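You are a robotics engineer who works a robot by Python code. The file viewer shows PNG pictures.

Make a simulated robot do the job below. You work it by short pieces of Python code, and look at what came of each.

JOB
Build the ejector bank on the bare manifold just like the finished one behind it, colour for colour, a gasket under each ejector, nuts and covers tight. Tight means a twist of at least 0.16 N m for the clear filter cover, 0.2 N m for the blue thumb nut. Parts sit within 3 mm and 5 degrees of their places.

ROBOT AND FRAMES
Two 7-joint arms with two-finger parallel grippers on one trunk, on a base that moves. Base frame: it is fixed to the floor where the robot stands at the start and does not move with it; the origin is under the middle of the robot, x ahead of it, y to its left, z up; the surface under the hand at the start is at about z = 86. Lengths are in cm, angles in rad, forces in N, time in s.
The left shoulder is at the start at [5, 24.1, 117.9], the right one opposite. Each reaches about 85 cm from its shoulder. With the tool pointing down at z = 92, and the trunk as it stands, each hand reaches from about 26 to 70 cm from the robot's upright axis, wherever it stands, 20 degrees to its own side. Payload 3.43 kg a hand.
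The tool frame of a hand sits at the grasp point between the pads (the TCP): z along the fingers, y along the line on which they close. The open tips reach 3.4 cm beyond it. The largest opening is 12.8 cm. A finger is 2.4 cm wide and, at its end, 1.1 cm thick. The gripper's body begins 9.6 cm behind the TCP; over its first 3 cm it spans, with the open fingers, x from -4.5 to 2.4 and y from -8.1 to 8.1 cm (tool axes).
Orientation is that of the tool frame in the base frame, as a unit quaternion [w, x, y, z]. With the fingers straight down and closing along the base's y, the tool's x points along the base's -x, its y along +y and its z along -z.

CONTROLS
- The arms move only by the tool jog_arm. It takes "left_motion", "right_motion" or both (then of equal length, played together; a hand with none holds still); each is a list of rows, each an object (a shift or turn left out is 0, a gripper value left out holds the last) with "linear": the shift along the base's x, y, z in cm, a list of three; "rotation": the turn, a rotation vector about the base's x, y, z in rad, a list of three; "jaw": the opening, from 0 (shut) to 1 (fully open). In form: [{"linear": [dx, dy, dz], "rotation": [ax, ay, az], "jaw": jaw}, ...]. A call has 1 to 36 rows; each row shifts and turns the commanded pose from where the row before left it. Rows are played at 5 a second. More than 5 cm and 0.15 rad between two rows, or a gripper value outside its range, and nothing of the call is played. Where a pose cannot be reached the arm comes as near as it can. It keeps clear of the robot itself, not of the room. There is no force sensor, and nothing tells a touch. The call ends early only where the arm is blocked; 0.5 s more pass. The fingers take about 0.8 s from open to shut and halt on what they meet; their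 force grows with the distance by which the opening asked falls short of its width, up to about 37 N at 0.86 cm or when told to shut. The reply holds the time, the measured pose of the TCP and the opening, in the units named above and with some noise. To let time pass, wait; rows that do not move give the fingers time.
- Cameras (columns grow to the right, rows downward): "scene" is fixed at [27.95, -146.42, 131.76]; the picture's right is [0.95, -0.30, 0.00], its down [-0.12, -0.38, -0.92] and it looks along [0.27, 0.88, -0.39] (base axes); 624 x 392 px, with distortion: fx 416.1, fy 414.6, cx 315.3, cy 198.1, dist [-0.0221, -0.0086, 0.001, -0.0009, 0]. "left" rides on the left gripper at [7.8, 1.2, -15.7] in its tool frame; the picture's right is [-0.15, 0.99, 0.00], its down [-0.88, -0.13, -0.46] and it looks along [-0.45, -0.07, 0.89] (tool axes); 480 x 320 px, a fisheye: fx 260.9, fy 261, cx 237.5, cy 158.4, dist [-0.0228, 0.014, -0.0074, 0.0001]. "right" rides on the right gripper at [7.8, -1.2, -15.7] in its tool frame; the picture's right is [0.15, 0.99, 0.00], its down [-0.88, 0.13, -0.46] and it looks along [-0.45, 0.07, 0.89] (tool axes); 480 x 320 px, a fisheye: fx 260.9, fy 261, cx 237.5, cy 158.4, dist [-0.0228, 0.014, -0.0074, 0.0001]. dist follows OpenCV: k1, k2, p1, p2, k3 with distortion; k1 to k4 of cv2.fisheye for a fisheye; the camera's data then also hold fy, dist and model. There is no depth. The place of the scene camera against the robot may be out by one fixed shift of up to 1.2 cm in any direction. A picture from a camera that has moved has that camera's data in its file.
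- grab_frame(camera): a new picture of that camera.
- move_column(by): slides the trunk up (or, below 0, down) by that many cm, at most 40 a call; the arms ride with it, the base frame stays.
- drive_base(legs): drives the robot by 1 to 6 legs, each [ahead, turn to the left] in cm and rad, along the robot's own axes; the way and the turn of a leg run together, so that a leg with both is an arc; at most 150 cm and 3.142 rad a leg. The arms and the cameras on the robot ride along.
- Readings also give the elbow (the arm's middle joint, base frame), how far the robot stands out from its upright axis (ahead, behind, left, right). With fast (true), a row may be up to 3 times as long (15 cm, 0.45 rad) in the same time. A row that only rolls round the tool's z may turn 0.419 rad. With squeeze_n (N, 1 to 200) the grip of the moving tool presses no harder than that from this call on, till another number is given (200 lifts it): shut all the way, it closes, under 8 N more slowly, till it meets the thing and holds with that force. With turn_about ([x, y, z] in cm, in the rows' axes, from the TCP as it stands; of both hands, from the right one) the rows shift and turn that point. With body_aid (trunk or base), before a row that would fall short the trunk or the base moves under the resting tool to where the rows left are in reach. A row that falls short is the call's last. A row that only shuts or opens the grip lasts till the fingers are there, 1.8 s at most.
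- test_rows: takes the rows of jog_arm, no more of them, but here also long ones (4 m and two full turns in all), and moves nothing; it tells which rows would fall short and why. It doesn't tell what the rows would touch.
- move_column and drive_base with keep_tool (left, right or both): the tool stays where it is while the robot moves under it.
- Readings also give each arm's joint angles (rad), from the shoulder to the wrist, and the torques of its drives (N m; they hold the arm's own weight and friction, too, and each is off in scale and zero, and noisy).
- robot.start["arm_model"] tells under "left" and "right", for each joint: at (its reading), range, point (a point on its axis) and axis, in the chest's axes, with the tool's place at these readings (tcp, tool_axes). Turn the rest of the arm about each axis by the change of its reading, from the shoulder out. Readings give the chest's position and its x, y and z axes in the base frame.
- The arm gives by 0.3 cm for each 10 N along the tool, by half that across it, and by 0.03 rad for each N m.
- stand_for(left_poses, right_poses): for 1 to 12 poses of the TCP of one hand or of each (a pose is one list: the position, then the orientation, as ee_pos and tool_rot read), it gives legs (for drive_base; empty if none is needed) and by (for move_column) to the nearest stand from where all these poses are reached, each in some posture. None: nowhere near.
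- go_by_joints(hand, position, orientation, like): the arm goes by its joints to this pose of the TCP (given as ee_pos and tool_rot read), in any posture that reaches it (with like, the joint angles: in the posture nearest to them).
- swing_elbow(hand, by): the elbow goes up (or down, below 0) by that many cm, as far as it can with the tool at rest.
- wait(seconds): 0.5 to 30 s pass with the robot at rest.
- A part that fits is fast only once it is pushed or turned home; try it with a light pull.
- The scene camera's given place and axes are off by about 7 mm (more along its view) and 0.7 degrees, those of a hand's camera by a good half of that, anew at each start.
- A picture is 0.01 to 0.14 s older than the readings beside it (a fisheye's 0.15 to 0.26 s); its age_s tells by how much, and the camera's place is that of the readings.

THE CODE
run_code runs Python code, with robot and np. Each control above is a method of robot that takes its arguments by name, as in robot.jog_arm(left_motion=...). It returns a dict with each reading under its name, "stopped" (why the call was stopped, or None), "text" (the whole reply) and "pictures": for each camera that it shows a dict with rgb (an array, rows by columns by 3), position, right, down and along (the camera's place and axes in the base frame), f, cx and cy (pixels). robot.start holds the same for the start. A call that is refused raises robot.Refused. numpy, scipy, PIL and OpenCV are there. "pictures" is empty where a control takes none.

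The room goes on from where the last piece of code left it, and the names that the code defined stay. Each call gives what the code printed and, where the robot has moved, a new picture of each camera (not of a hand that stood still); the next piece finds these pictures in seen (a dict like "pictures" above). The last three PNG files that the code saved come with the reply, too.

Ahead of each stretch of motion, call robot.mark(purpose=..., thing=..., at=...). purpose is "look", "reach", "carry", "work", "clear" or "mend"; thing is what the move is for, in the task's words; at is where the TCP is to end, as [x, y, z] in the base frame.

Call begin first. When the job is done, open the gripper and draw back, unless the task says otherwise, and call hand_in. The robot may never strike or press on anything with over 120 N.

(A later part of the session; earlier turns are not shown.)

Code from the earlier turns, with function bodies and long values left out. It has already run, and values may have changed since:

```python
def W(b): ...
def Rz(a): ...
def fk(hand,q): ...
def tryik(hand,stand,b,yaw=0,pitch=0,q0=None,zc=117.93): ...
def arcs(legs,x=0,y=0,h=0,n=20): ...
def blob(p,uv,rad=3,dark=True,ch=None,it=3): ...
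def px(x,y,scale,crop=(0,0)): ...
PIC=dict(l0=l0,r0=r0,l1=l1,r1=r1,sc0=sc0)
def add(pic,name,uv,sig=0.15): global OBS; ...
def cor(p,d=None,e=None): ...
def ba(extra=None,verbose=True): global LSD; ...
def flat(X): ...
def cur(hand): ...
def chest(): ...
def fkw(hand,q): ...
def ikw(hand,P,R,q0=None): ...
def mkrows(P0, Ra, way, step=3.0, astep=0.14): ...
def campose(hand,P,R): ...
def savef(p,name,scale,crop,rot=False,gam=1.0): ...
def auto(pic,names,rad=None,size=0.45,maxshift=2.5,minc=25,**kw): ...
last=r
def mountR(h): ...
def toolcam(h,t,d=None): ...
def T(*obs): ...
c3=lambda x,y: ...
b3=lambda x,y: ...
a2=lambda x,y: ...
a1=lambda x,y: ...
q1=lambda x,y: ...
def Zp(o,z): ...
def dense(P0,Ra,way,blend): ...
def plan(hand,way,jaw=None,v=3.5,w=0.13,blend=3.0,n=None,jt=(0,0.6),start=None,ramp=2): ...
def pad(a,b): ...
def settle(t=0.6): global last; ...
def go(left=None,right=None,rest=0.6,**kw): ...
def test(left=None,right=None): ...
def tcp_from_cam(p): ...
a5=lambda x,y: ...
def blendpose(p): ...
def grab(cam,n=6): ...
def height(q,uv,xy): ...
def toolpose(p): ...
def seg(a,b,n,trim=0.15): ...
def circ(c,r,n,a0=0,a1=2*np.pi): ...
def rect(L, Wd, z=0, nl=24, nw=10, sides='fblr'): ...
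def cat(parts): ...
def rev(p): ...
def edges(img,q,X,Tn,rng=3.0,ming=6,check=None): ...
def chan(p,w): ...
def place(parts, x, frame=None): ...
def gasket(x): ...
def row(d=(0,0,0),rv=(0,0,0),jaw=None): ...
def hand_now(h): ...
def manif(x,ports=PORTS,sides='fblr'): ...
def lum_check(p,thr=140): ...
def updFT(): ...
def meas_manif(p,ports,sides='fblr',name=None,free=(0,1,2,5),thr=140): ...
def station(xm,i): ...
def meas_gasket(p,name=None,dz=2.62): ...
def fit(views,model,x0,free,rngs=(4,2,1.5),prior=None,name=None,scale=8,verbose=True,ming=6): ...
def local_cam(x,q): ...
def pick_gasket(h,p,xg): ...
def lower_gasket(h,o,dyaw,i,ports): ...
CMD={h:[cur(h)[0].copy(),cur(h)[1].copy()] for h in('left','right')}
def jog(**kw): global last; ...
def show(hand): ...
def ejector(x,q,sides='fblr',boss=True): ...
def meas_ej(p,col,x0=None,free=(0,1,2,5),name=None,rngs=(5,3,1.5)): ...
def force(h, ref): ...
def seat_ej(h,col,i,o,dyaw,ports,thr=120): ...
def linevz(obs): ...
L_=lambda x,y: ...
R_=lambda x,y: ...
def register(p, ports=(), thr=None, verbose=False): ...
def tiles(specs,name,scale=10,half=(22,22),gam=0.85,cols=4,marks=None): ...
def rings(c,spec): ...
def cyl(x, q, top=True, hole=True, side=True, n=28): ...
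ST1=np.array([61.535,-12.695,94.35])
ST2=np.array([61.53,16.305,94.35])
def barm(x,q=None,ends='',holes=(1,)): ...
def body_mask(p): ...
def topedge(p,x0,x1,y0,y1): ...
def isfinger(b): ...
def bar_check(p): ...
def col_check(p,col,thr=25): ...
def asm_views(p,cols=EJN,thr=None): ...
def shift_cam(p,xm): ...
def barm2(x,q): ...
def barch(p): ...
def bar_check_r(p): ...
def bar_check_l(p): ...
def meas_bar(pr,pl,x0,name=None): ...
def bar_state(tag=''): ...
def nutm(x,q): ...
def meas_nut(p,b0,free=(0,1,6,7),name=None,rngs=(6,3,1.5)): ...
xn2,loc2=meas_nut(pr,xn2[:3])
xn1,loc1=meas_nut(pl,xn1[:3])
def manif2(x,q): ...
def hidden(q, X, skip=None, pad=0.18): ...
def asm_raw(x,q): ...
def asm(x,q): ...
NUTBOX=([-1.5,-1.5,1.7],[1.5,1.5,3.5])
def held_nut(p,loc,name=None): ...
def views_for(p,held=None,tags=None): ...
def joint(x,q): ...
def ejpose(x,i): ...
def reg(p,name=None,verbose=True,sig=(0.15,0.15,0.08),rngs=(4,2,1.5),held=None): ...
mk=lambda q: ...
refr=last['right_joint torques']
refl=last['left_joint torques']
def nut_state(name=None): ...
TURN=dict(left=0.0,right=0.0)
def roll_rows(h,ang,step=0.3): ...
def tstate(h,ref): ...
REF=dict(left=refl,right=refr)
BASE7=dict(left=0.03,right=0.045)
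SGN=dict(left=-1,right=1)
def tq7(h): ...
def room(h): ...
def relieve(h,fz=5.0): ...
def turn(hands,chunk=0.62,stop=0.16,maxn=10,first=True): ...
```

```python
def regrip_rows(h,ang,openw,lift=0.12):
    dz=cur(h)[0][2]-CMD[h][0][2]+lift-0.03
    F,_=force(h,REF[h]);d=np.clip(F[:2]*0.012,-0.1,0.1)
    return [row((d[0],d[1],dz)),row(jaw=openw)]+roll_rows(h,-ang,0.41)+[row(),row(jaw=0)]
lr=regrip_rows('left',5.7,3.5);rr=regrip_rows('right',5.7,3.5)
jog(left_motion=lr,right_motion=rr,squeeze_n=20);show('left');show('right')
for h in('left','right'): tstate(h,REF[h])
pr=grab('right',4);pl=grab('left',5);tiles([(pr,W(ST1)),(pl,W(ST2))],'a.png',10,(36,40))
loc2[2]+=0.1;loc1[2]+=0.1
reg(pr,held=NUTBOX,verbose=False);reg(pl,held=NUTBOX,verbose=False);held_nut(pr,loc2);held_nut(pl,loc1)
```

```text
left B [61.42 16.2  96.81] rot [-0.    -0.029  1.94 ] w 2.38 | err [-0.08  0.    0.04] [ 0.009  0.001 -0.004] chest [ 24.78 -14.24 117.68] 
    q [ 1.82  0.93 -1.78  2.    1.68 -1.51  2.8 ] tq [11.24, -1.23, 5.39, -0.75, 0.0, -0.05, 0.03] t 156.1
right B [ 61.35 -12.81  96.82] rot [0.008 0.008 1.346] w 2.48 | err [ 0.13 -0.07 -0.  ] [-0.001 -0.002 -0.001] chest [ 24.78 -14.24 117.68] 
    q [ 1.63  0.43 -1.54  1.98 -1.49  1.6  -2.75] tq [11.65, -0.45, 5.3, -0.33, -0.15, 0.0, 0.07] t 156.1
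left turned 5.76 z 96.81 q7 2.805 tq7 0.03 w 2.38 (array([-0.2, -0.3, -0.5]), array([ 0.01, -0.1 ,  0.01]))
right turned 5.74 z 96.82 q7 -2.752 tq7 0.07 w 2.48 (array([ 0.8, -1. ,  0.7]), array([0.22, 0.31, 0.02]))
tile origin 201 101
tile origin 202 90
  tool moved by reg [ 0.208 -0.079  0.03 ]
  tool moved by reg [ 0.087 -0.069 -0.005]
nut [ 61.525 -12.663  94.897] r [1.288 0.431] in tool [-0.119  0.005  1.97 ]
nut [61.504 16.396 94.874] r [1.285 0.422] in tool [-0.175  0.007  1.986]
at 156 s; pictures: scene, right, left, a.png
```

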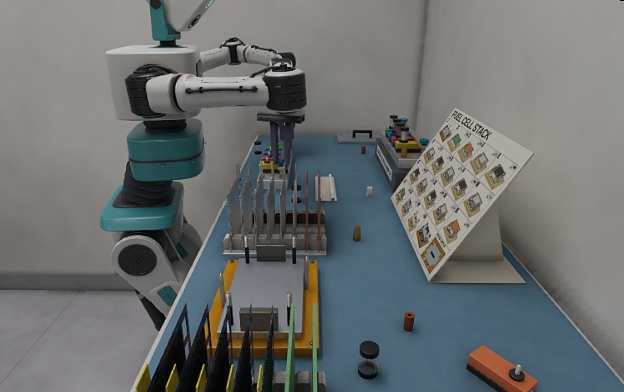

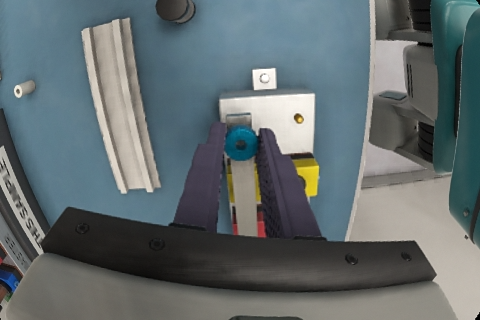

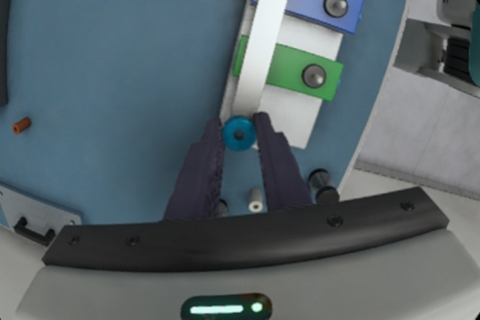

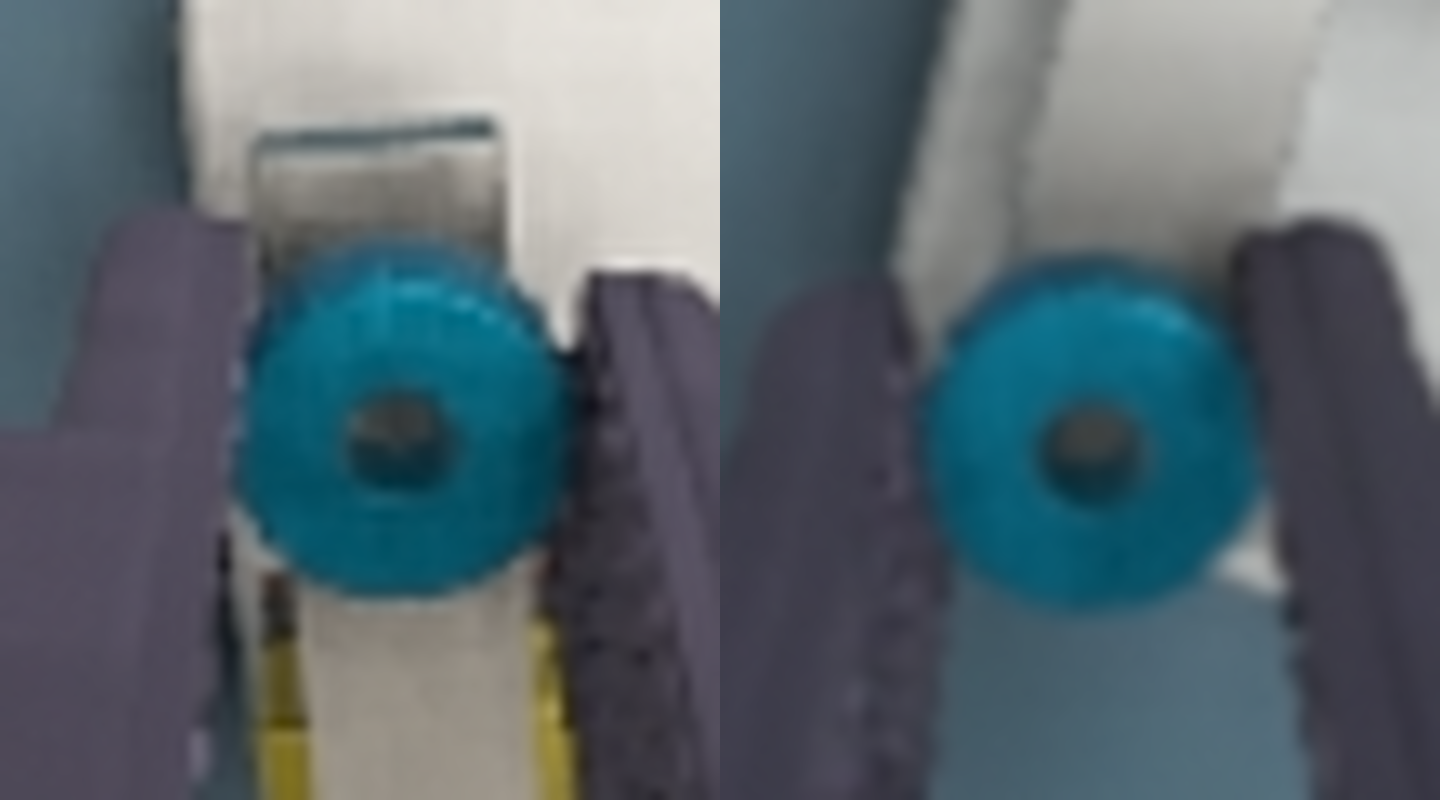

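```python
ECC=dict(right=np.array([-0.1,0,0]),left=np.array([-0.14,0,0]))
def screw_rows(h,ang,step=0.3,pitch=0.22,extra=np.zeros(3)):
    n=int(np.ceil(abs(ang)/step));R=CMD[h][1].copy();Rm=cur(h)[1];rows=[];a=ang/n
    for i in range(n):
        dR=Rz(-a);e=Rm@ECC[h];sh=e-dR@e;sh[2]=-pitch*a/(2*np.pi);Rm=dR@Rm
        rows.append(dict(linear=(sh+extra/n).tolist(),rotation=[0,0,-a]))
    return rows
FASTOK={}
def jog_turn(a):
    try: return jog(**a)
    except robot.Refused as ex:
        if not FASTOK: print('refused without fast:',ex);FASTOK['x']=1
        return jog(**a,fast=True)
def turn(hands,chunk=0.6,stop=0.16,maxn=12,fz=3.0,pitch=0.22,step=0.3):
    act=list(hands)
    for k in range(maxn):
        act=[h for h in act if tq7(h)<stop and room(h)>0.12]
        if not act: break
        a={};ang={}
        for h in act:
            ang[h]=min(chunk,room(h));a[h+'_motion']=screw_rows(h,ang[h],step,pitch,extra=0.6*np.array(relieve(h,fz)['linear']))
        if len(a)==2: a['left_motion'],a['right_motion']=pad(a['left_motion'],a['right_motion'])
        r=jog_turn(a)
        for h in act: TURN[h]+=ang[h];tstate(h,REF[h])
        if r['stopped']: break
turn(['left','right'])
show('left');show('right')
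```

```text
left turned 6.36 z 96.8 q7 2.201 tq7 -0.02 w 2.38 (array([-0.9, -0.2,  4.7]), array([ 0.14, -0.03,  0.06]))
right turned 6.34 z 96.8 q7 -2.145 tq7 0.09 w 2.48 (array([ 2.9, -2.2,  2.7]), array([0.13, 0.06, 0.04]))
left turned 6.96 z 96.81 q7 1.588 tq7 -0.03 w 2.35 (array([0.3, 0.6, 3.2]), array([-0.07,  0.08,  0.07]))
right turned 6.94 z 96.77 q7 -1.539 tq7 0.01 w 2.43 (array([ 0.3, -2.8,  3.3]), array([ 0.  ,  0.02, -0.04]))
left turned 7.56 z 96.77 q7 0.979 tq7 -0.02 w 2.35 (array([3.3, 0.5, 0.3]), array([0.28, 0.11, 0.06]))
right turned 7.54 z 96.74 q7 -0.934 tq7 0.1 w 2.36 (array([ 2.5, -2.8,  4.1]), array([-0.17,  0.14,  0.05]))
left turned 8.16 z 96.75 q7 0.374 tq7 -0.02 w 2.35 (array([3.8, 0.6, 2.6]), array([0.18, 0.34, 0.05]))
right turned 8.14 z 96.73 q7 -0.332 tq7 0.09 w 2.32 (array([ 0.3, -6.4,  4.3]), array([ 0.24, -0.11,  0.04]))
left turned 8.76 z 96.79 q7 -0.234 tq7 0.09 w 2.35 (array([ 2.5, -2.4,  2.3]), array([ 0.11,  0.33, -0.06]))
right turned 8.74 z 96.74 q7 0.262 tq7 0.0 w 2.36 (array([-2.4, -2.5,  1.3]), array([ 0.06, -0.22, -0.05]))
left turned 9.36 z 96.8 q7 -0.829 tq7 -0.05 w 2.35 (array([ 2.4, -3.8,  1.4]), array([0.21, 0.06, 0.08]))
right turned 9.34 z 96.72 q7 0.855 tq7 0.08 w 2.35 (array([-3.4, -3.9,  3.5]), array([0.2 , 0.14, 0.03]))
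left turned 9.96 z 96.77 q7 -1.428 tq7 -0.04 w 2.35 (array([-0.5, -3.2,  4.2]), array([0.36, 0.25, 0.07]))
right turned 9.94 z 96.74 q7 1.454 tq7 0.02 w 2.35 (array([-2.9, -0.4,  2.5]), array([ 0.02, -0.01, -0.03]))
left turned 10.56 z 96.82 q7 -2.018 tq7 -0.04 w 2.35 (array([-0.4, -4.2,  4.7]), array([0.34, 0.35, 0.08]))
right turned 10.54 z 96.72 q7 2.042 tq7 0.11 w 2.35 (array([-2.8,  3.9,  1.3]), array([ 0.22, -0.16,  0.06]))
left turned 11.16 z 96.65 q7 -2.604 tq7 -0.03 w 2.35 (array([-0.6, -1.7,  3. ]), array([0.13, 0.35, 0.08]))
right turned 11.14 z 96.71 q7 2.639 tq7 0.03 w 2.35 (array([-1.4,  3.3,  3.6]), array([ 0.13, -0.35, -0.02]))
left turned 11.49 z 96.64 q7 -2.923 tq7 0.0 w 2.35 (array([-0.5, -1.6,  3.5]), array([0.19, 0.48, 0.05]))
right turned 11.43 z 96.72 q7 2.927 tq7 0.01 w 2.35 (array([-0.4,  3. ,  3.2]), array([ 0.24, -0.57, -0.04]))
left B [61.48 16.16 96.64] rot [ 0.006 -0.023  2.493] w 2.35 | err [-0.18  0.04  0.18] [ 0.     0.006 -0.008] chest [ 24.72 -14.33 118.35] 
    q [ 1.66  0.93 -1.61  1.98  1.62 -1.6  -2.92] tq [9.97, 0.15, 4.95, -0.64, -0.59, 0.3, 0.0] t 165.1
right B [ 61.25 -12.7   96.72] rot [0.006 0.006 1.937] w 2.35 | err [0.01 0.16 0.2 ] [ 0.004 -0.004 -0.002] chest [ 24.72 -14.33 118.35] 
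    q [ 1.78  0.42 -1.73  1.98 -1.41  1.43  2.93] tq [9.52, 0.68, 3.56, -0.61, 0.57, 0.86, 0.01] t 165.1
at 165 s; pictures: scene, right, left
```

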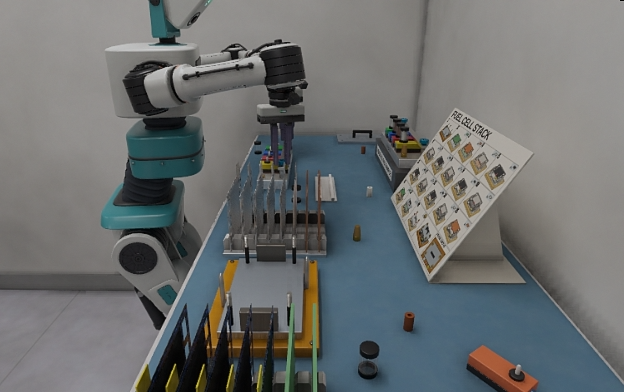

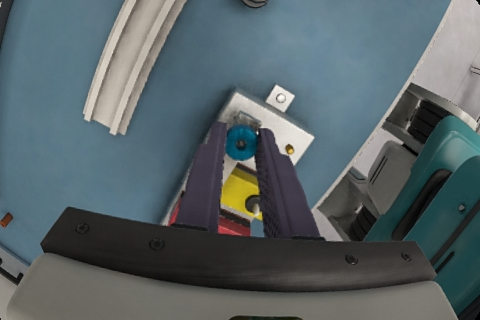

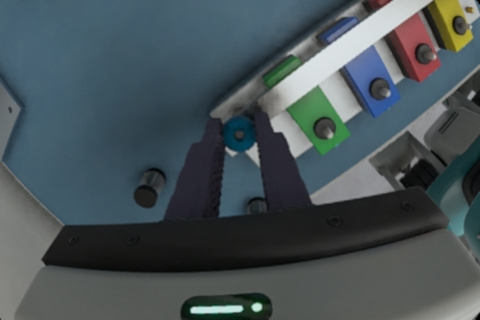

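```python
prB=grab('right',10);plB=grab('left',10)
reg(prB,held=NUTBOX,verbose=False);reg(plB,held=NUTBOX,verbose=False);held_nut(prB,loc2);held_nut(plB,loc1)
tiles([(prB,W(ST1)),(plB,W(ST2))],'a.png',16,(23,26),gam=0.6)
p=grab('scene',8);savef(p,'b.png',14,(250,120,330,180),gam=0.7);savef(p,'c.png',14,(370,108,440,165),gam=0.7)
```

```text
tool moved by reg [ 0.224 -0.114 -0.174]
  tool moved by reg [ 0.18  -0.049 -0.008]
nut [ 61.469 -12.636  94.612] r [1.253 0.437] in tool [-0.099  0.004  1.971]
nut [61.511 16.314 94.68 ] r [1.232 0.423] in tool [-0.219  0.01   1.986]
tile origin 217 116
tile origin 216 108
at 165 s; pictures: a.png, b.png, c.png
```

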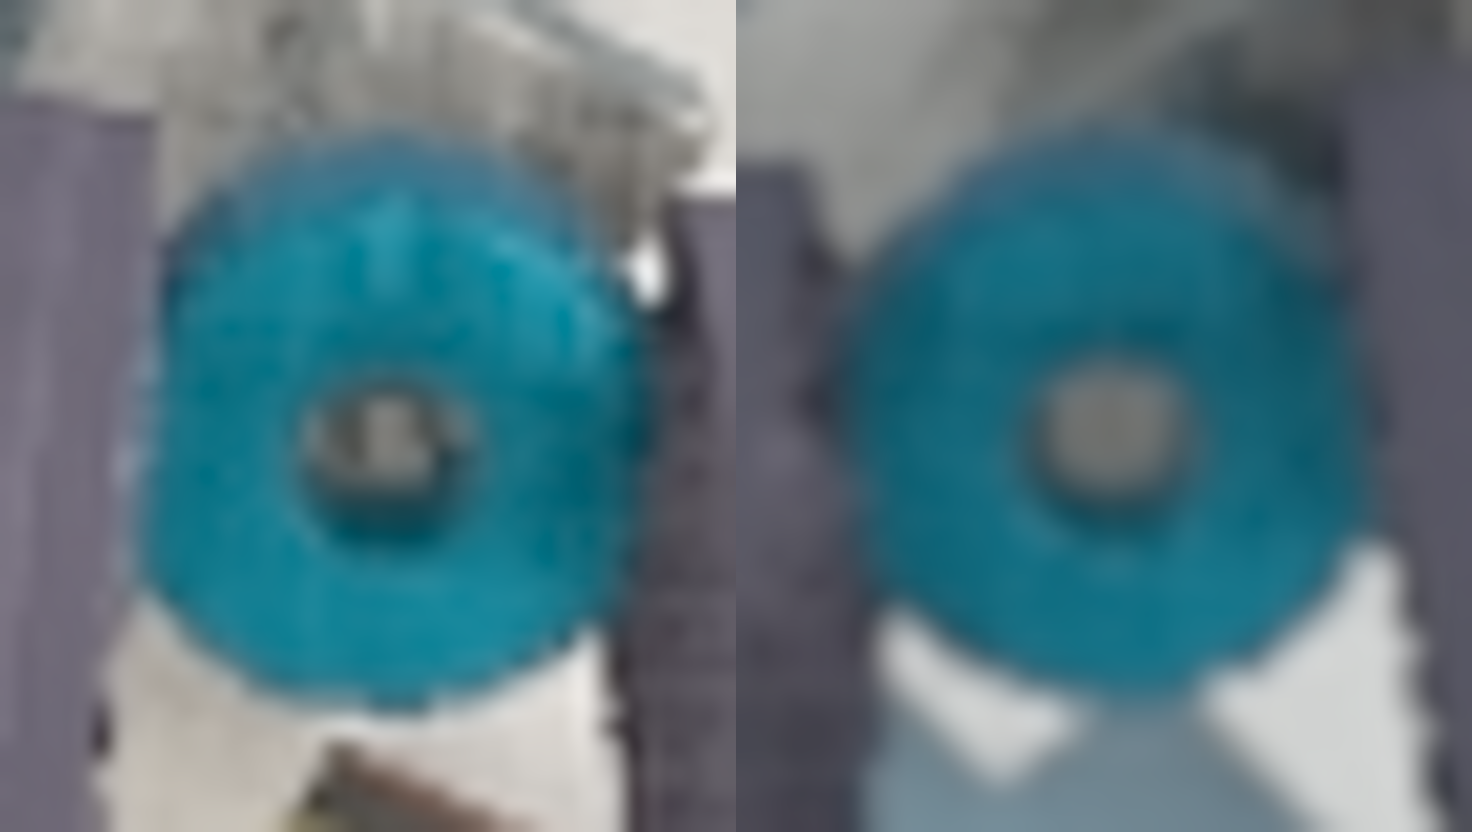

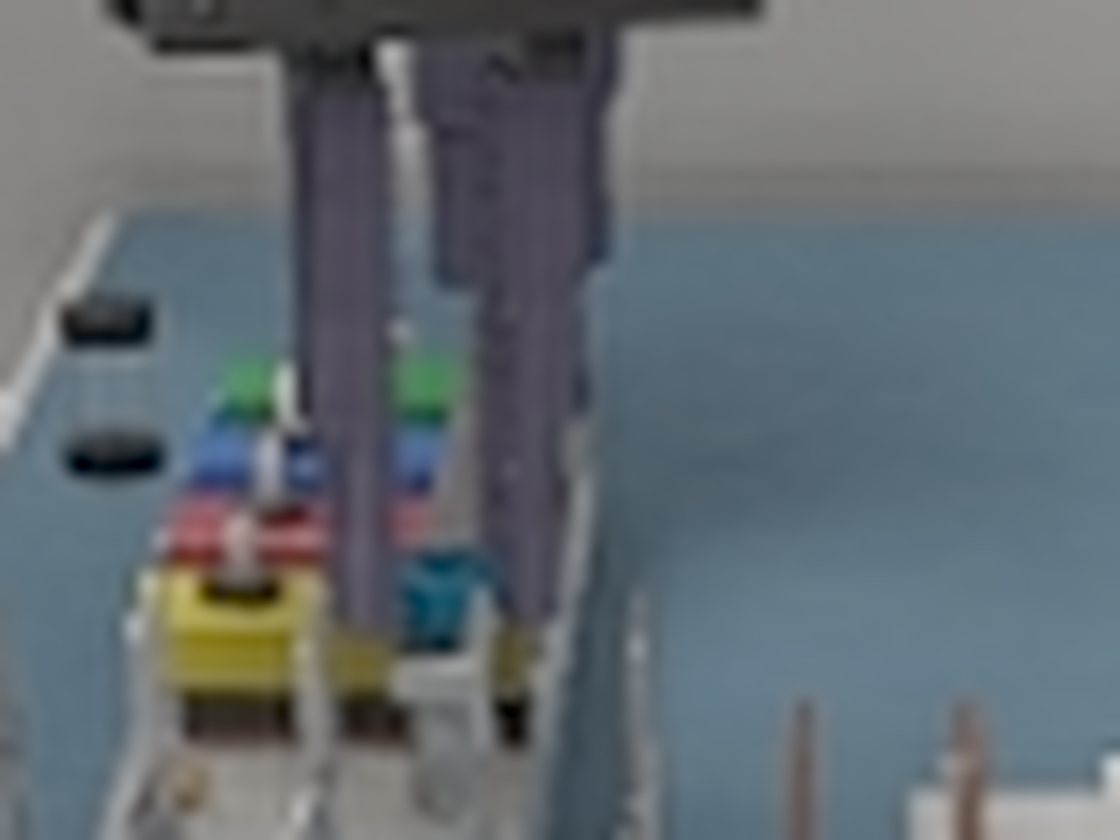

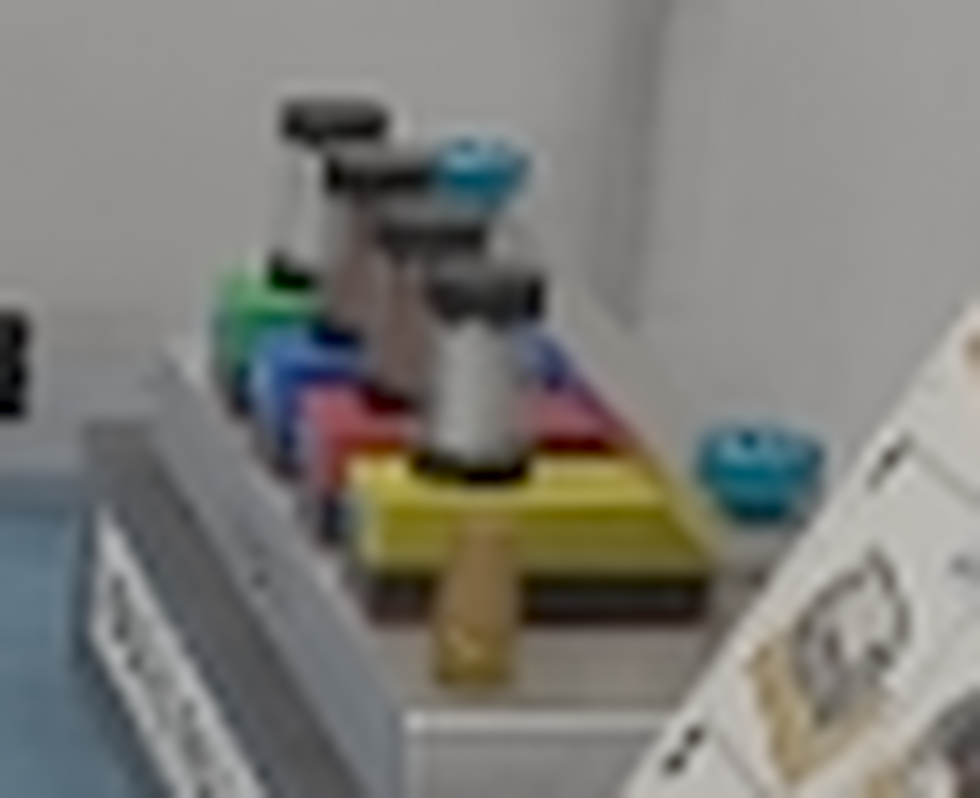

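```python
def regrip_rows(h,ang,openw,lift=0.05,ecc=np.zeros(3)):
    dz=cur(h)[0][2]-CMD[h][0][2]+lift-0.03
    F,_=force(h,REF[h]);d=np.clip(F[:2]*0.015,-0.12,0.12);sh=cur(h)[1]@ecc;sh[2]=0
    rows=roll_rows(h,-ang,0.41)
    for w in rows: w['linear']=(sh/len(rows)).tolist()
    return [row((d[0],d[1],dz)),row(jaw=openw)]+rows+[row(),row(jaw=0)]
lr=regrip_rows('left',5.498,3.5,ecc=np.array([-0.15,0,0]));rr=regrip_rows('right',5.498,3.5,ecc=np.array([-0.07,0,0]))
jog(left_motion=lr,right_motion=rr,squeeze_n=20);show('left');show('right')
pr=grab('right',4);pl=grab('left',5)
reg(pr,held=NUTBOX,verbose=False);reg(pl,held=NUTBOX,verbose=False)
for h,p,loc in(('right',pr,loc2),('left',pl,loc1)):
    Pt,Rt=toolpose(p);loc[2]=Pt[2]-94.62;x=held_nut(p,loc);e=Rt.T@(W(x)-Pt);ECC[h]=np.array([e[0]*0.8,0,0])
turn(['left','right'],chunk=0.45,step=0.225,pitch=0.18)
show('left');show('right')
```

```text
left B [61.34 16.11 96.81] rot [ 0.012 -0.021  1.709] w 2.35 | err [-0.2  -0.08  0.15] [ 0.008  0.001 -0.007] chest [ 24.75 -14.17 117.59] 
    q [ 1.78  0.92 -1.74  1.99  1.67 -1.54  2.57] tq [11.31, -0.7, 5.44, -0.82, -0.07, 0.02, 0.02] t 170.4
right B [ 61.33 -12.91  96.68] rot [0.009 0.012 1.152] w 2.33 | err [ 0.13 -0.17 -0.06] [ 0.002  0.002 -0.001] chest [ 24.75 -14.17 117.59] 
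    q [ 1.62  0.44 -1.53  1.98 -1.49  1.61 -2.56] tq [11.33, -0.41, 5.46, -0.41, -0.03, 0.01, 0.04] t 170.4
  tool moved by reg [ 0.095 -0.073 -0.058]
  tool moved by reg [ 0.091 -0.016 -0.002]
nut [ 61.537 -12.629  94.62 ] r [1.323 0.427] in tool [-0.291  0.008  2.048]
nut [61.558 16.414 94.622] r [1.328 0.418] in tool [-0.231 -0.006  2.222]
left turned 11.94 z 96.8 q7 2.128 tq7 0.02 w 2.35 (array([0.4, 0.5, 2.9]), array([0.13, 0.36, 0.03]))
right turned 11.88 z 96.63 q7 -2.098 tq7 0.09 w 2.34 (array([ 2.5, -3. ,  0.2]), array([0.13, 0.03, 0.04]))
left turned 12.39 z 96.7 q7 1.676 tq7 -0.02 w 2.35 (array([3.6, 0.3, 2.2]), array([0.18, 0.28, 0.07]))
right turned 12.33 z 96.69 q7 -1.646 tq7 0.1 w 2.34 (array([-0. , -4.1,  2.8]), array([ 0.27, -0.04,  0.05]))
left turned 12.84 z 96.69 q7 1.22 tq7 -0.04 w 2.35 (array([2.4, 0.4, 1.6]), array([ 0.17, -0.3 ,  0.08]))
right turned 12.78 z 96.72 q7 -1.196 tq7 0.1 w 2.34 (array([-0.2, -4.4,  4.8]), array([0.22, 0.  , 0.05]))
left turned 13.29 z 96.79 q7 0.757 tq7 -0.02 w 2.35 (array([ 3.4, -1.5,  4.9]), array([0.03, 0.22, 0.06]))
right turned 13.23 z 96.71 q7 -0.745 tq7 0.05 w 2.34 (array([ 0.2, -1.6,  2.5]), array([ 0.27, -0.15,  0.  ]))
left turned 13.74 z 96.78 q7 0.298 tq7 -0.06 w 2.35 (array([ 2. , -2.4,  2.8]), array([0.13, 0.32, 0.1 ]))
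right turned 13.68 z 96.56 q7 -0.297 tq7 0.06 w 2.34 (array([-1.3, -3.5,  3.9]), array([-0.09,  0.04,  0.01]))
left turned 14.19 z 96.59 q7 -0.157 tq7 -0.03 w 2.35 (array([ 1.8, -4.2,  2.1]), array([-0.19,  0.11,  0.07]))
right turned 14.13 z 96.67 q7 0.159 tq7 0.1 w 2.34 (array([-1.1, -3.5,  3.7]), array([-0.04,  0.12,  0.05]))
left turned 14.64 z 96.58 q7 -0.607 tq7 0.0 w 2.34 (array([ 3.3, -4.2,  3.7]), array([-0.03,  0.24,  0.04]))
right turned 14.58 z 96.69 q7 0.607 tq7 0.1 w 2.34 (array([-3.9, -1.6,  5.3]), array([ 0.13, -0.05,  0.05]))
left turned 15.09 z 96.73 q7 -1.059 tq7 -0.02 w 2.34 (array([ 0.9, -3. ,  4.8]), array([0.27, 0.44, 0.05]))
right turned 15.03 z 96.68 q7 1.056 tq7 0.1 w 2.34 (array([-0.7, -0.3,  2.8]), array([-0.09,  0.22,  0.05]))
left turned 15.54 z 96.72 q7 -1.508 tq7 -0.03 w 2.34 (array([ 0.2, -1.5,  5.1]), array([0.27, 0.37, 0.06]))
right turned 15.48 z 96.73 q7 1.499 tq7 0.07 w 2.34 (array([-2.5, -1.4,  3.5]), array([-0.08,  0.02,  0.02]))
left turned 15.99 z 96.75 q7 -1.958 tq7 -0.04 w 2.34 (array([-1.4, -3.2,  2.1]), array([ 0.05, -0.05,  0.08]))
right turned 15.93 z 96.61 q7 1.939 tq7 -0.03 w 2.34 (array([-3.6, -0.8,  2.5]), array([ 0.13, -0.26, -0.08]))
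left turned 16.44 z 96.74 q7 -2.396 tq7 -0.04 w 2.36 (array([-2.9, -4.2,  2.9]), array([0.37, 0.32, 0.07]))
right turned 16.38 z 96.47 q7 2.386 tq7 0.08 w 2.34 (array([-0.3,  2.2,  1.8]), array([ 0.24, -0.06,  0.03]))
left turned 16.89 z 96.71 q7 -2.834 tq7 -0.05 w 2.36 (array([-1.2, -1.8,  2.8]), array([0.17, 0.24, 0.09]))
right turned 16.83 z 96.57 q7 2.834 tq7 0.08 w 2.34 (array([-0.8,  2.9,  2.5]), array([-0.05, -0.19,  0.03]))
left B [61.47 16.21 96.71] rot [ 0.023 -0.01   2.593] w 2.36 | err [-0.29  0.12  0.18] [-0.001  0.007 -0.005] chest [ 24.66 -14.31 117.71] 
    q [ 1.7   0.92 -1.64  1.96  1.66 -1.59 -2.83] tq [10.5, -0.2, 4.89, -0.93, -0.57, 0.21, -0.05] t 180.3
right B [ 61.42 -12.9   96.57] rot [0.001 0.01  2.028] w 2.34 | err [ 0.09 -0.01  0.02] [ 0.004 -0.002 -0.009] chest [ 24.66 -14.31 117.71] 
    q [ 1.78  0.42 -1.71  1.98 -1.41  1.46  2.83] tq [10.73, 1.24, 4.04, -0.62, 0.07, 0.61, 0.08] t 180.3
at 180 s; pictures: scene, right, left
```

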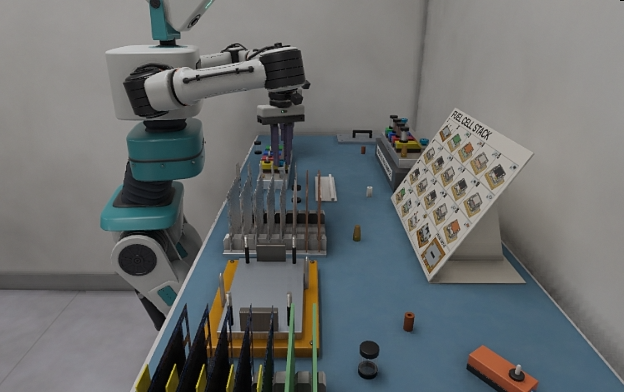

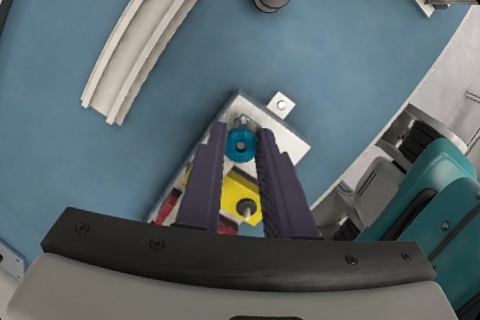

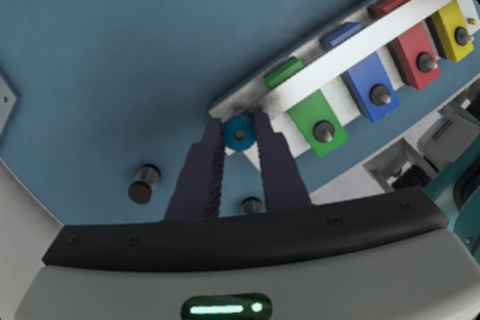

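```python
prC=grab('right',10);plC=grab('left',10)
reg(prC,held=NUTBOX,verbose=False);reg(plC,held=NUTBOX,verbose=False);a=held_nut(prC,loc2);b=held_nut(plC,loc1)
tiles([(prB,W(ST1)),(prC,W(ST1)),(plB,W(ST2)),(plC,W(ST2))],'a.png',20,(14,14),gam=0.6,cols=2)
savef(PIC['r4'],'b.png',30,(198,188,226,212),gam=0.8)
```

```text
tool moved by reg [ 0.233 -0.082 -0.134]
  tool moved by reg [ 0.236 -0.035 -0.02 ]
nut [ 61.444 -12.63   94.441] r [1.267 0.441] in tool [-0.32   0.008  2.048]
nut [61.488 16.396 94.471] r [1.246 0.426] in tool [-0.244  0.003  2.222]
tile origin 226 128
tile origin 226 131
tile origin 225 120
tile origin 226 119
at 180 s; pictures: a.png, b.png
```

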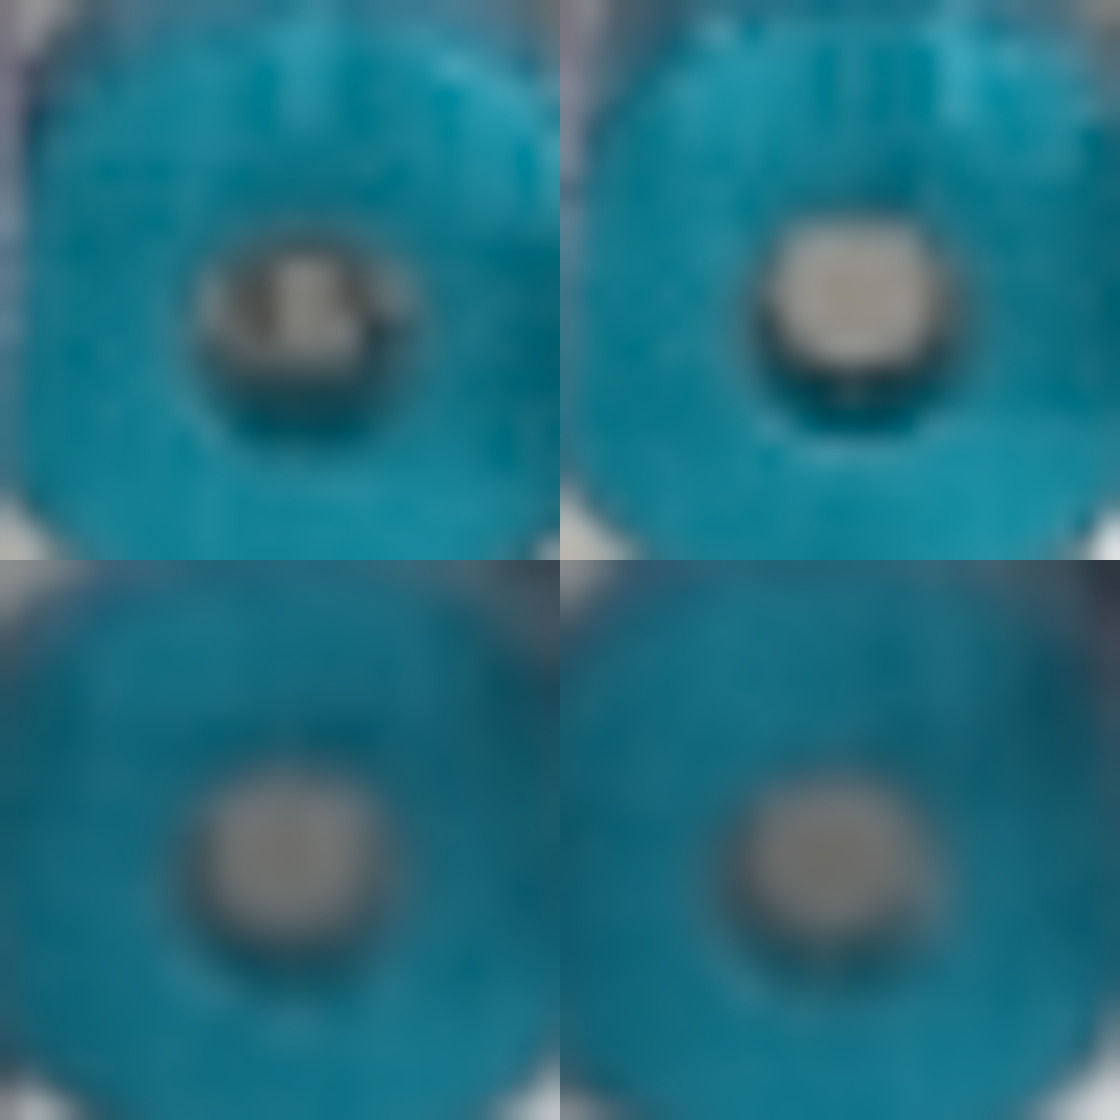

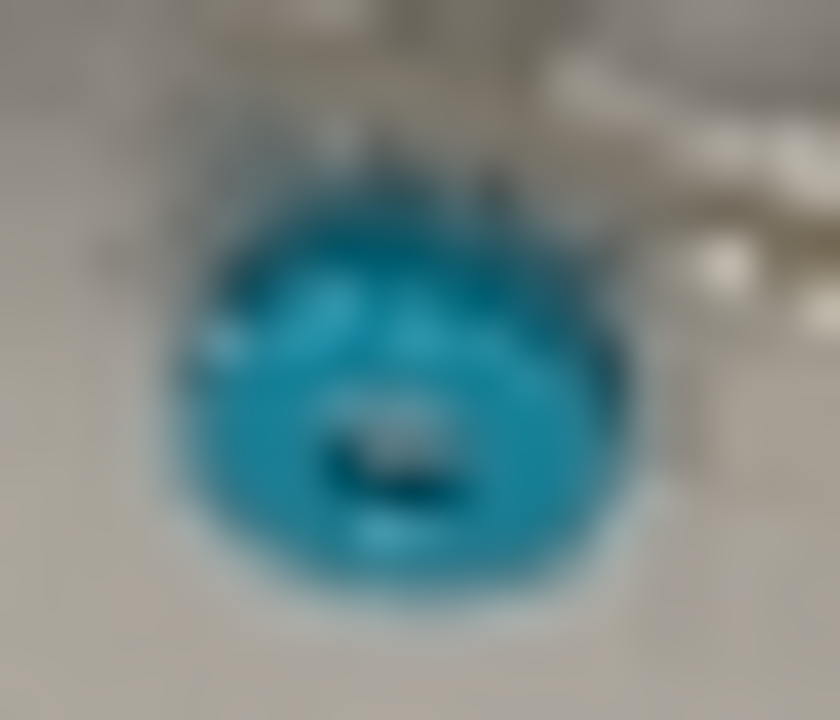

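```python
import inspect
show('left');show('right')
print(TURN,ECC,BASE7)
print(last.keys())
```

```text
left B [61.47 16.21 96.71] rot [ 0.023 -0.01   2.593] w 2.36 | err [-0.29  0.12  0.18] [-0.001  0.007 -0.005] chest [ 24.66 -14.31 117.71] 
    q [ 1.7   0.92 -1.64  1.96  1.66 -1.59 -2.83] tq [10.5, -0.2, 4.89, -0.93, -0.57, 0.21, -0.05] t 180.3
right B [ 61.42 -12.9   96.57] rot [0.001 0.01  2.028] w 2.34 | err [ 0.09 -0.01  0.02] [ 0.004 -0.002 -0.009] chest [ 24.66 -14.31 117.71] 
    q [ 1.78  0.42 -1.71  1.98 -1.41  1.46  2.83] tq [10.73, 1.24, 4.04, -0.62, 0.07, 0.61, 0.08] t 180.3
{'left': 16.88599999999999, 'right': 16.82899999999999} {'right': array([-0.233,  0.   ,  0.   ]), 'left': array([-0.185,  0.   ,  0.   ])} {'left': 0.03, 'right': 0.045}
dict_keys(['stopped', 'text', 'clock', 'left_ee_pos', 'left_tool_rot', 'left_width', 'left_joint angles', 'left_joint torques', 'left_elbow', 'right_ee_pos', 'right_tool_rot', 'right_width', 'right_joint angles', 'right_joint torques', 'right_elbow', "left joints allow a turn about the tool's z of", "right joints allow a turn about the tool's z of", 'trunk travel left (down, up)', 'robot x, y, heading', 'stands out', 'chest position', 'chest axes', 'pictures'])
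at 180 s; pictures: none, as the robot has not moved
```

```python
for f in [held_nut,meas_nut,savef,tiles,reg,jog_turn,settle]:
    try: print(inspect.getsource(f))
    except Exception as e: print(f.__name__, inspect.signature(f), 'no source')
print(list(PIC.keys())[-12:])
pr=grab('right');pl=grab('left');ps=grab('scene')
savef(pr,'a.png',2);savef(pl,'b.png',2);savef(ps,'c.png',2)
```

```text
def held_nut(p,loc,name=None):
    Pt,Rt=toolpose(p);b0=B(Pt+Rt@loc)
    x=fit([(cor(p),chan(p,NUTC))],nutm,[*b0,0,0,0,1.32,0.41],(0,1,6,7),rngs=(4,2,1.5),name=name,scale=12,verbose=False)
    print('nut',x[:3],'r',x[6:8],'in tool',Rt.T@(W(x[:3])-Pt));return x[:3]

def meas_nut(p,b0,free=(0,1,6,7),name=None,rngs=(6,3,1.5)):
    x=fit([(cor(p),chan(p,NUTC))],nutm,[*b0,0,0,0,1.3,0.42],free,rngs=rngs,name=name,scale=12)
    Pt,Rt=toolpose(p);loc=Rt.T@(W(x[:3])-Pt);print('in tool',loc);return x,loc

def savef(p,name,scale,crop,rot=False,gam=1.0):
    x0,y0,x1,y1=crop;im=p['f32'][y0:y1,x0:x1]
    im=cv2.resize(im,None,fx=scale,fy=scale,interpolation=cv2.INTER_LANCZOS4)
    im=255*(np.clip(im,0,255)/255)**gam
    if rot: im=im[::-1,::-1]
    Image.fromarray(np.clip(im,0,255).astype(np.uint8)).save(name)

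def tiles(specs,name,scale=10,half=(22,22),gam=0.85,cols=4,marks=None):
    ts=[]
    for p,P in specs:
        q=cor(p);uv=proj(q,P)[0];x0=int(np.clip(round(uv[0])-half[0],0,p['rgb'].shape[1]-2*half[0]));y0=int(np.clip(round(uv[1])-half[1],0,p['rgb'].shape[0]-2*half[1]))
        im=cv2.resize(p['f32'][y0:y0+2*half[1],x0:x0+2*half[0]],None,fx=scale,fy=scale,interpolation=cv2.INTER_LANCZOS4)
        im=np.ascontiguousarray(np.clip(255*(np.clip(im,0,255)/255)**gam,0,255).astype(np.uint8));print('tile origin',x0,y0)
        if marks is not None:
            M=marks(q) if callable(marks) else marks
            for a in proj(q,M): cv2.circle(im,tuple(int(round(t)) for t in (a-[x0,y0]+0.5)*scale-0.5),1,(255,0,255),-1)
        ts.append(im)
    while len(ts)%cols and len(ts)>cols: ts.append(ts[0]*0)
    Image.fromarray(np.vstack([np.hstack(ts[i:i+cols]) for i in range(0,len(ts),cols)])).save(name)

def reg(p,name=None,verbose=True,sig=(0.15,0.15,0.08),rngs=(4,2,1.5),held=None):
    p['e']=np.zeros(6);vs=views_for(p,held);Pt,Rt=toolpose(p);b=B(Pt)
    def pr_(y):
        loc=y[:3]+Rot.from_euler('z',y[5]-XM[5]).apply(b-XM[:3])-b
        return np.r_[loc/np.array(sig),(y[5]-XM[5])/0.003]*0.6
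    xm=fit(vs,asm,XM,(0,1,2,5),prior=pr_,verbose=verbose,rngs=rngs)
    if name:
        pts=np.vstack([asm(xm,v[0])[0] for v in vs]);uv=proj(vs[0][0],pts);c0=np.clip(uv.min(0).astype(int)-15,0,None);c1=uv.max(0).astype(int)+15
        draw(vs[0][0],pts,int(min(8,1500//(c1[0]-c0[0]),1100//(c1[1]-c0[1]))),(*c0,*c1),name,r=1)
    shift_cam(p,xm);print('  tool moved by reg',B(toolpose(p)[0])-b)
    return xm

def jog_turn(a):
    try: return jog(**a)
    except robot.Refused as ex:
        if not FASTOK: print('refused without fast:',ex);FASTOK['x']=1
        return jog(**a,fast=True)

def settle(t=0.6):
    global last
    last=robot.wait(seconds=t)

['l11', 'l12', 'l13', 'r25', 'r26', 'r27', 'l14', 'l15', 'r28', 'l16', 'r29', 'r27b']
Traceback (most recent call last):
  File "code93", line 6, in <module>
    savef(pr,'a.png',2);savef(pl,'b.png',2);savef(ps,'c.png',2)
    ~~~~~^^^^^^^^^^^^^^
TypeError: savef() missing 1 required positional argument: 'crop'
at 180 s; pictures: none, as the robot has not moved
```

```python
savef(pr,'a.png',3,(0,0,480,320));savef(pl,'b.png',3,(0,0,480,320));savef(ps,'c.png',2,(0,0,624,392))
```

```text
at 180 s; pictures: a.png, b.png, c.png
```

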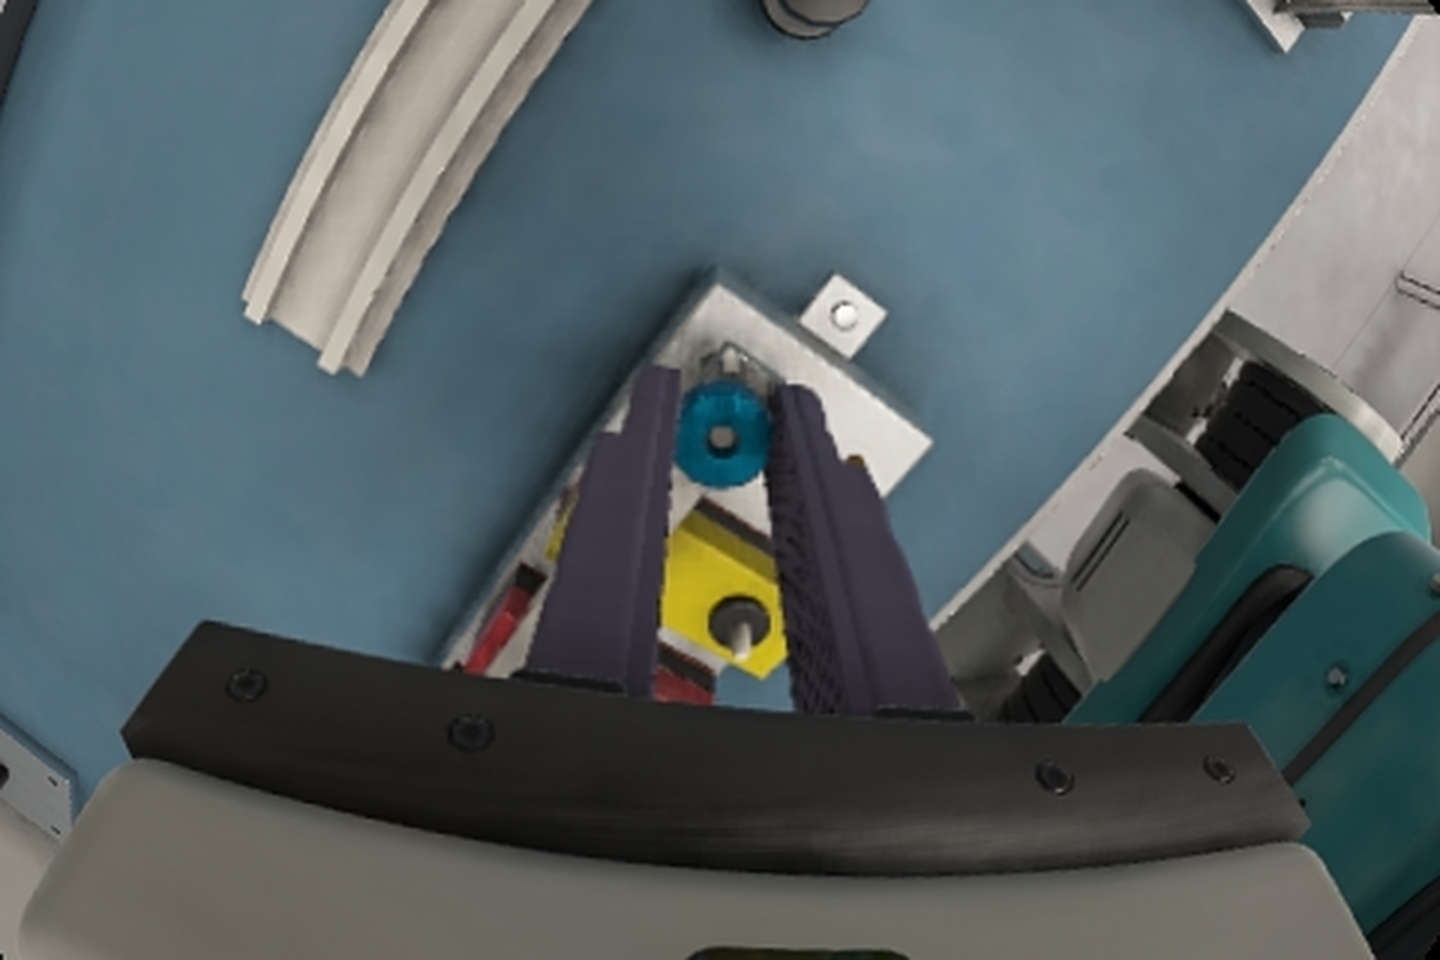

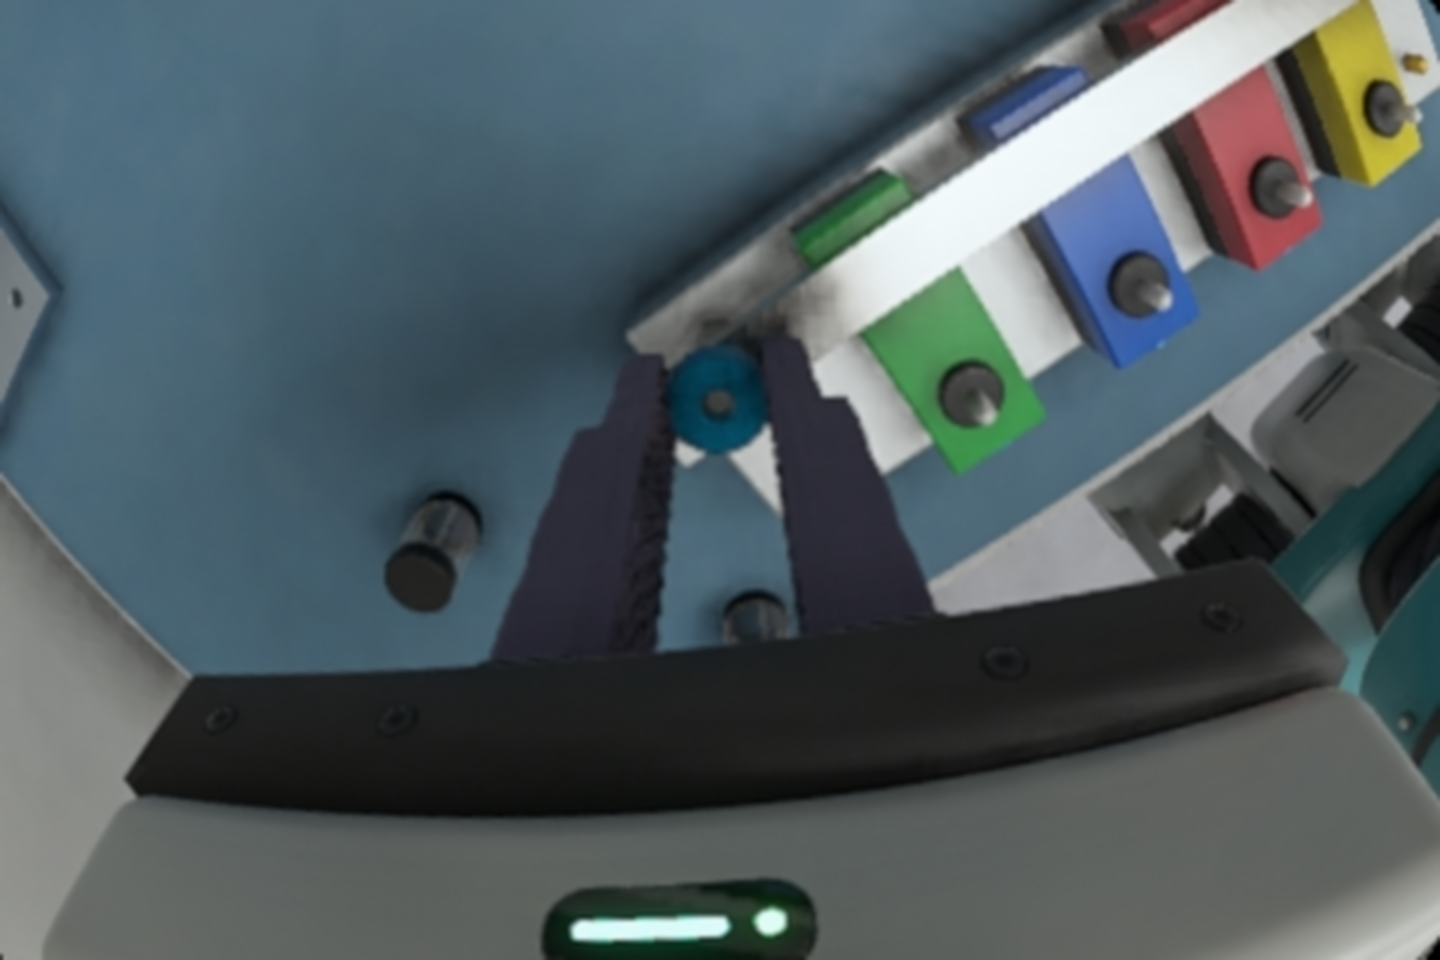

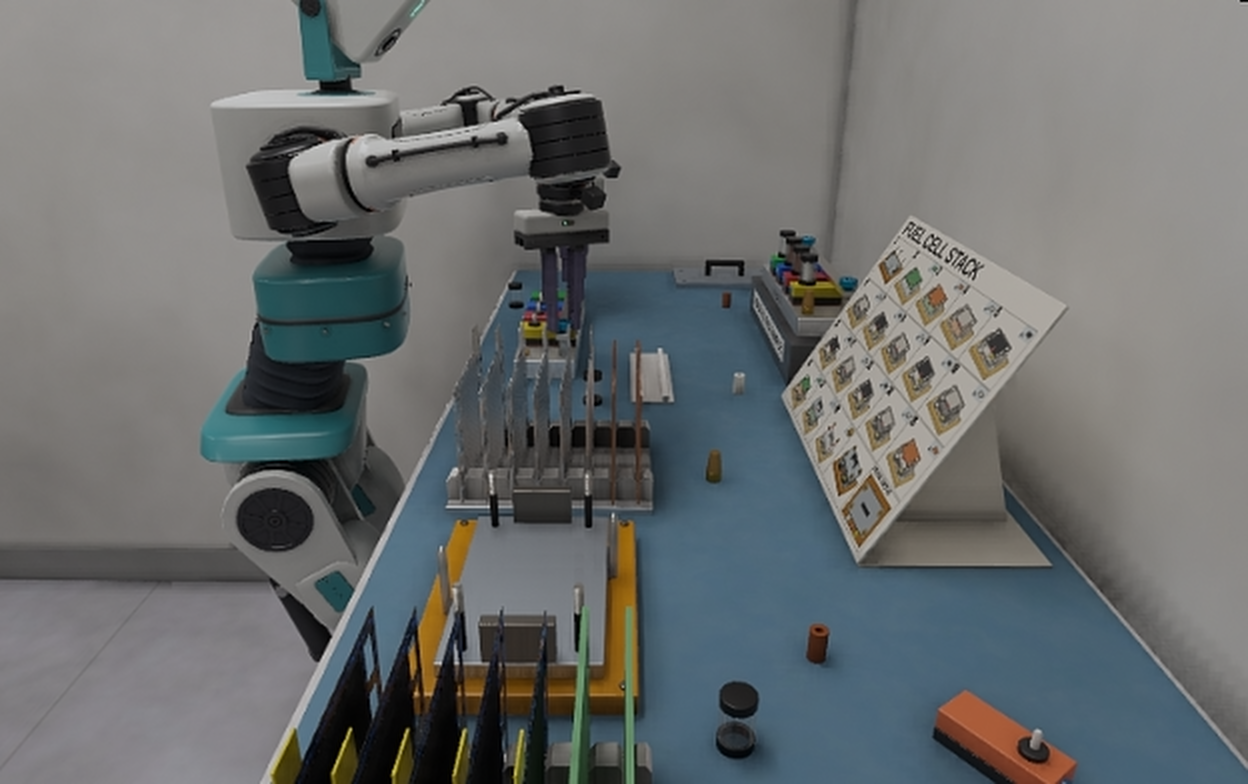

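```python
held_nut(pr,loc2);held_nut(pl,loc1)
robot.mark(purpose='work',thing='blue thumb nuts',at=[float(a) for a in cur('right')[0]])
lr=regrip_rows('left',5.498,3.5,ecc=np.array([-0.2,0,0]));rr=regrip_rows('right',5.498,3.5,ecc=np.array([-0.27,0,0]))
r=jog(left_motion=lr,right_motion=rr,squeeze_n=20);settle(0.6)
show('left');show('right')
for h in('left','right'): print(force(h,REF[h]))
pr=grab('right');pl=grab('left');held_nut(pr,loc2,'a.png');held_nut(pl,loc1,'b.png')
```

```text
nut [ 61.216 -12.543  94.575] r [1.266 0.439] in tool [-0.321  0.008  2.048]
nut [61.256 16.441 94.49 ] r [1.245 0.425] in tool [-0.245  0.004  2.222]
left B [61.5  16.22 96.87] rot [ 0.014 -0.002  1.811] w 2.36 | err [-0.07  0.05  0.14] [ 0.002 -0.001 -0.003] chest [ 24.85 -14.37 117.73] 
    q [ 1.81  0.92 -1.77  1.98  1.7  -1.52  2.66] tq [11.32, -0.87, 5.25, -0.83, 0.02, 0.01, 0.02] t 186.5
right B [ 61.51 -12.64  96.67] rot [-0.007  0.016  1.253] w 2.34 | err [ 0.31 -0.03  0.08] [-0.006 -0.     0.001] chest [ 24.85 -14.37 117.73] 
    q [ 1.62  0.42 -1.54  1.97 -1.5   1.61 -2.66] tq [11.15, -0.03, 5.6, -0.52, -0.03, -0.02, 0.05] t 186.5
(array([-0.2, -0.7, -0.1]), array([ 0.17, -0.07,  0.02]))
(array([ 0.4, -0.6,  0.2]), array([ 0.11,  0.08, -0.  ]))
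nut [ 61.516 -12.457  94.574] r [1.341 0.424] in tool [-0.055  0.01   2.048]
nut [61.47  16.454 94.56 ] r [1.308 0.418] in tool [-0.167 -0.002  2.22 ]
at 187 s; pictures: scene, right, left, a.png, b.png
```

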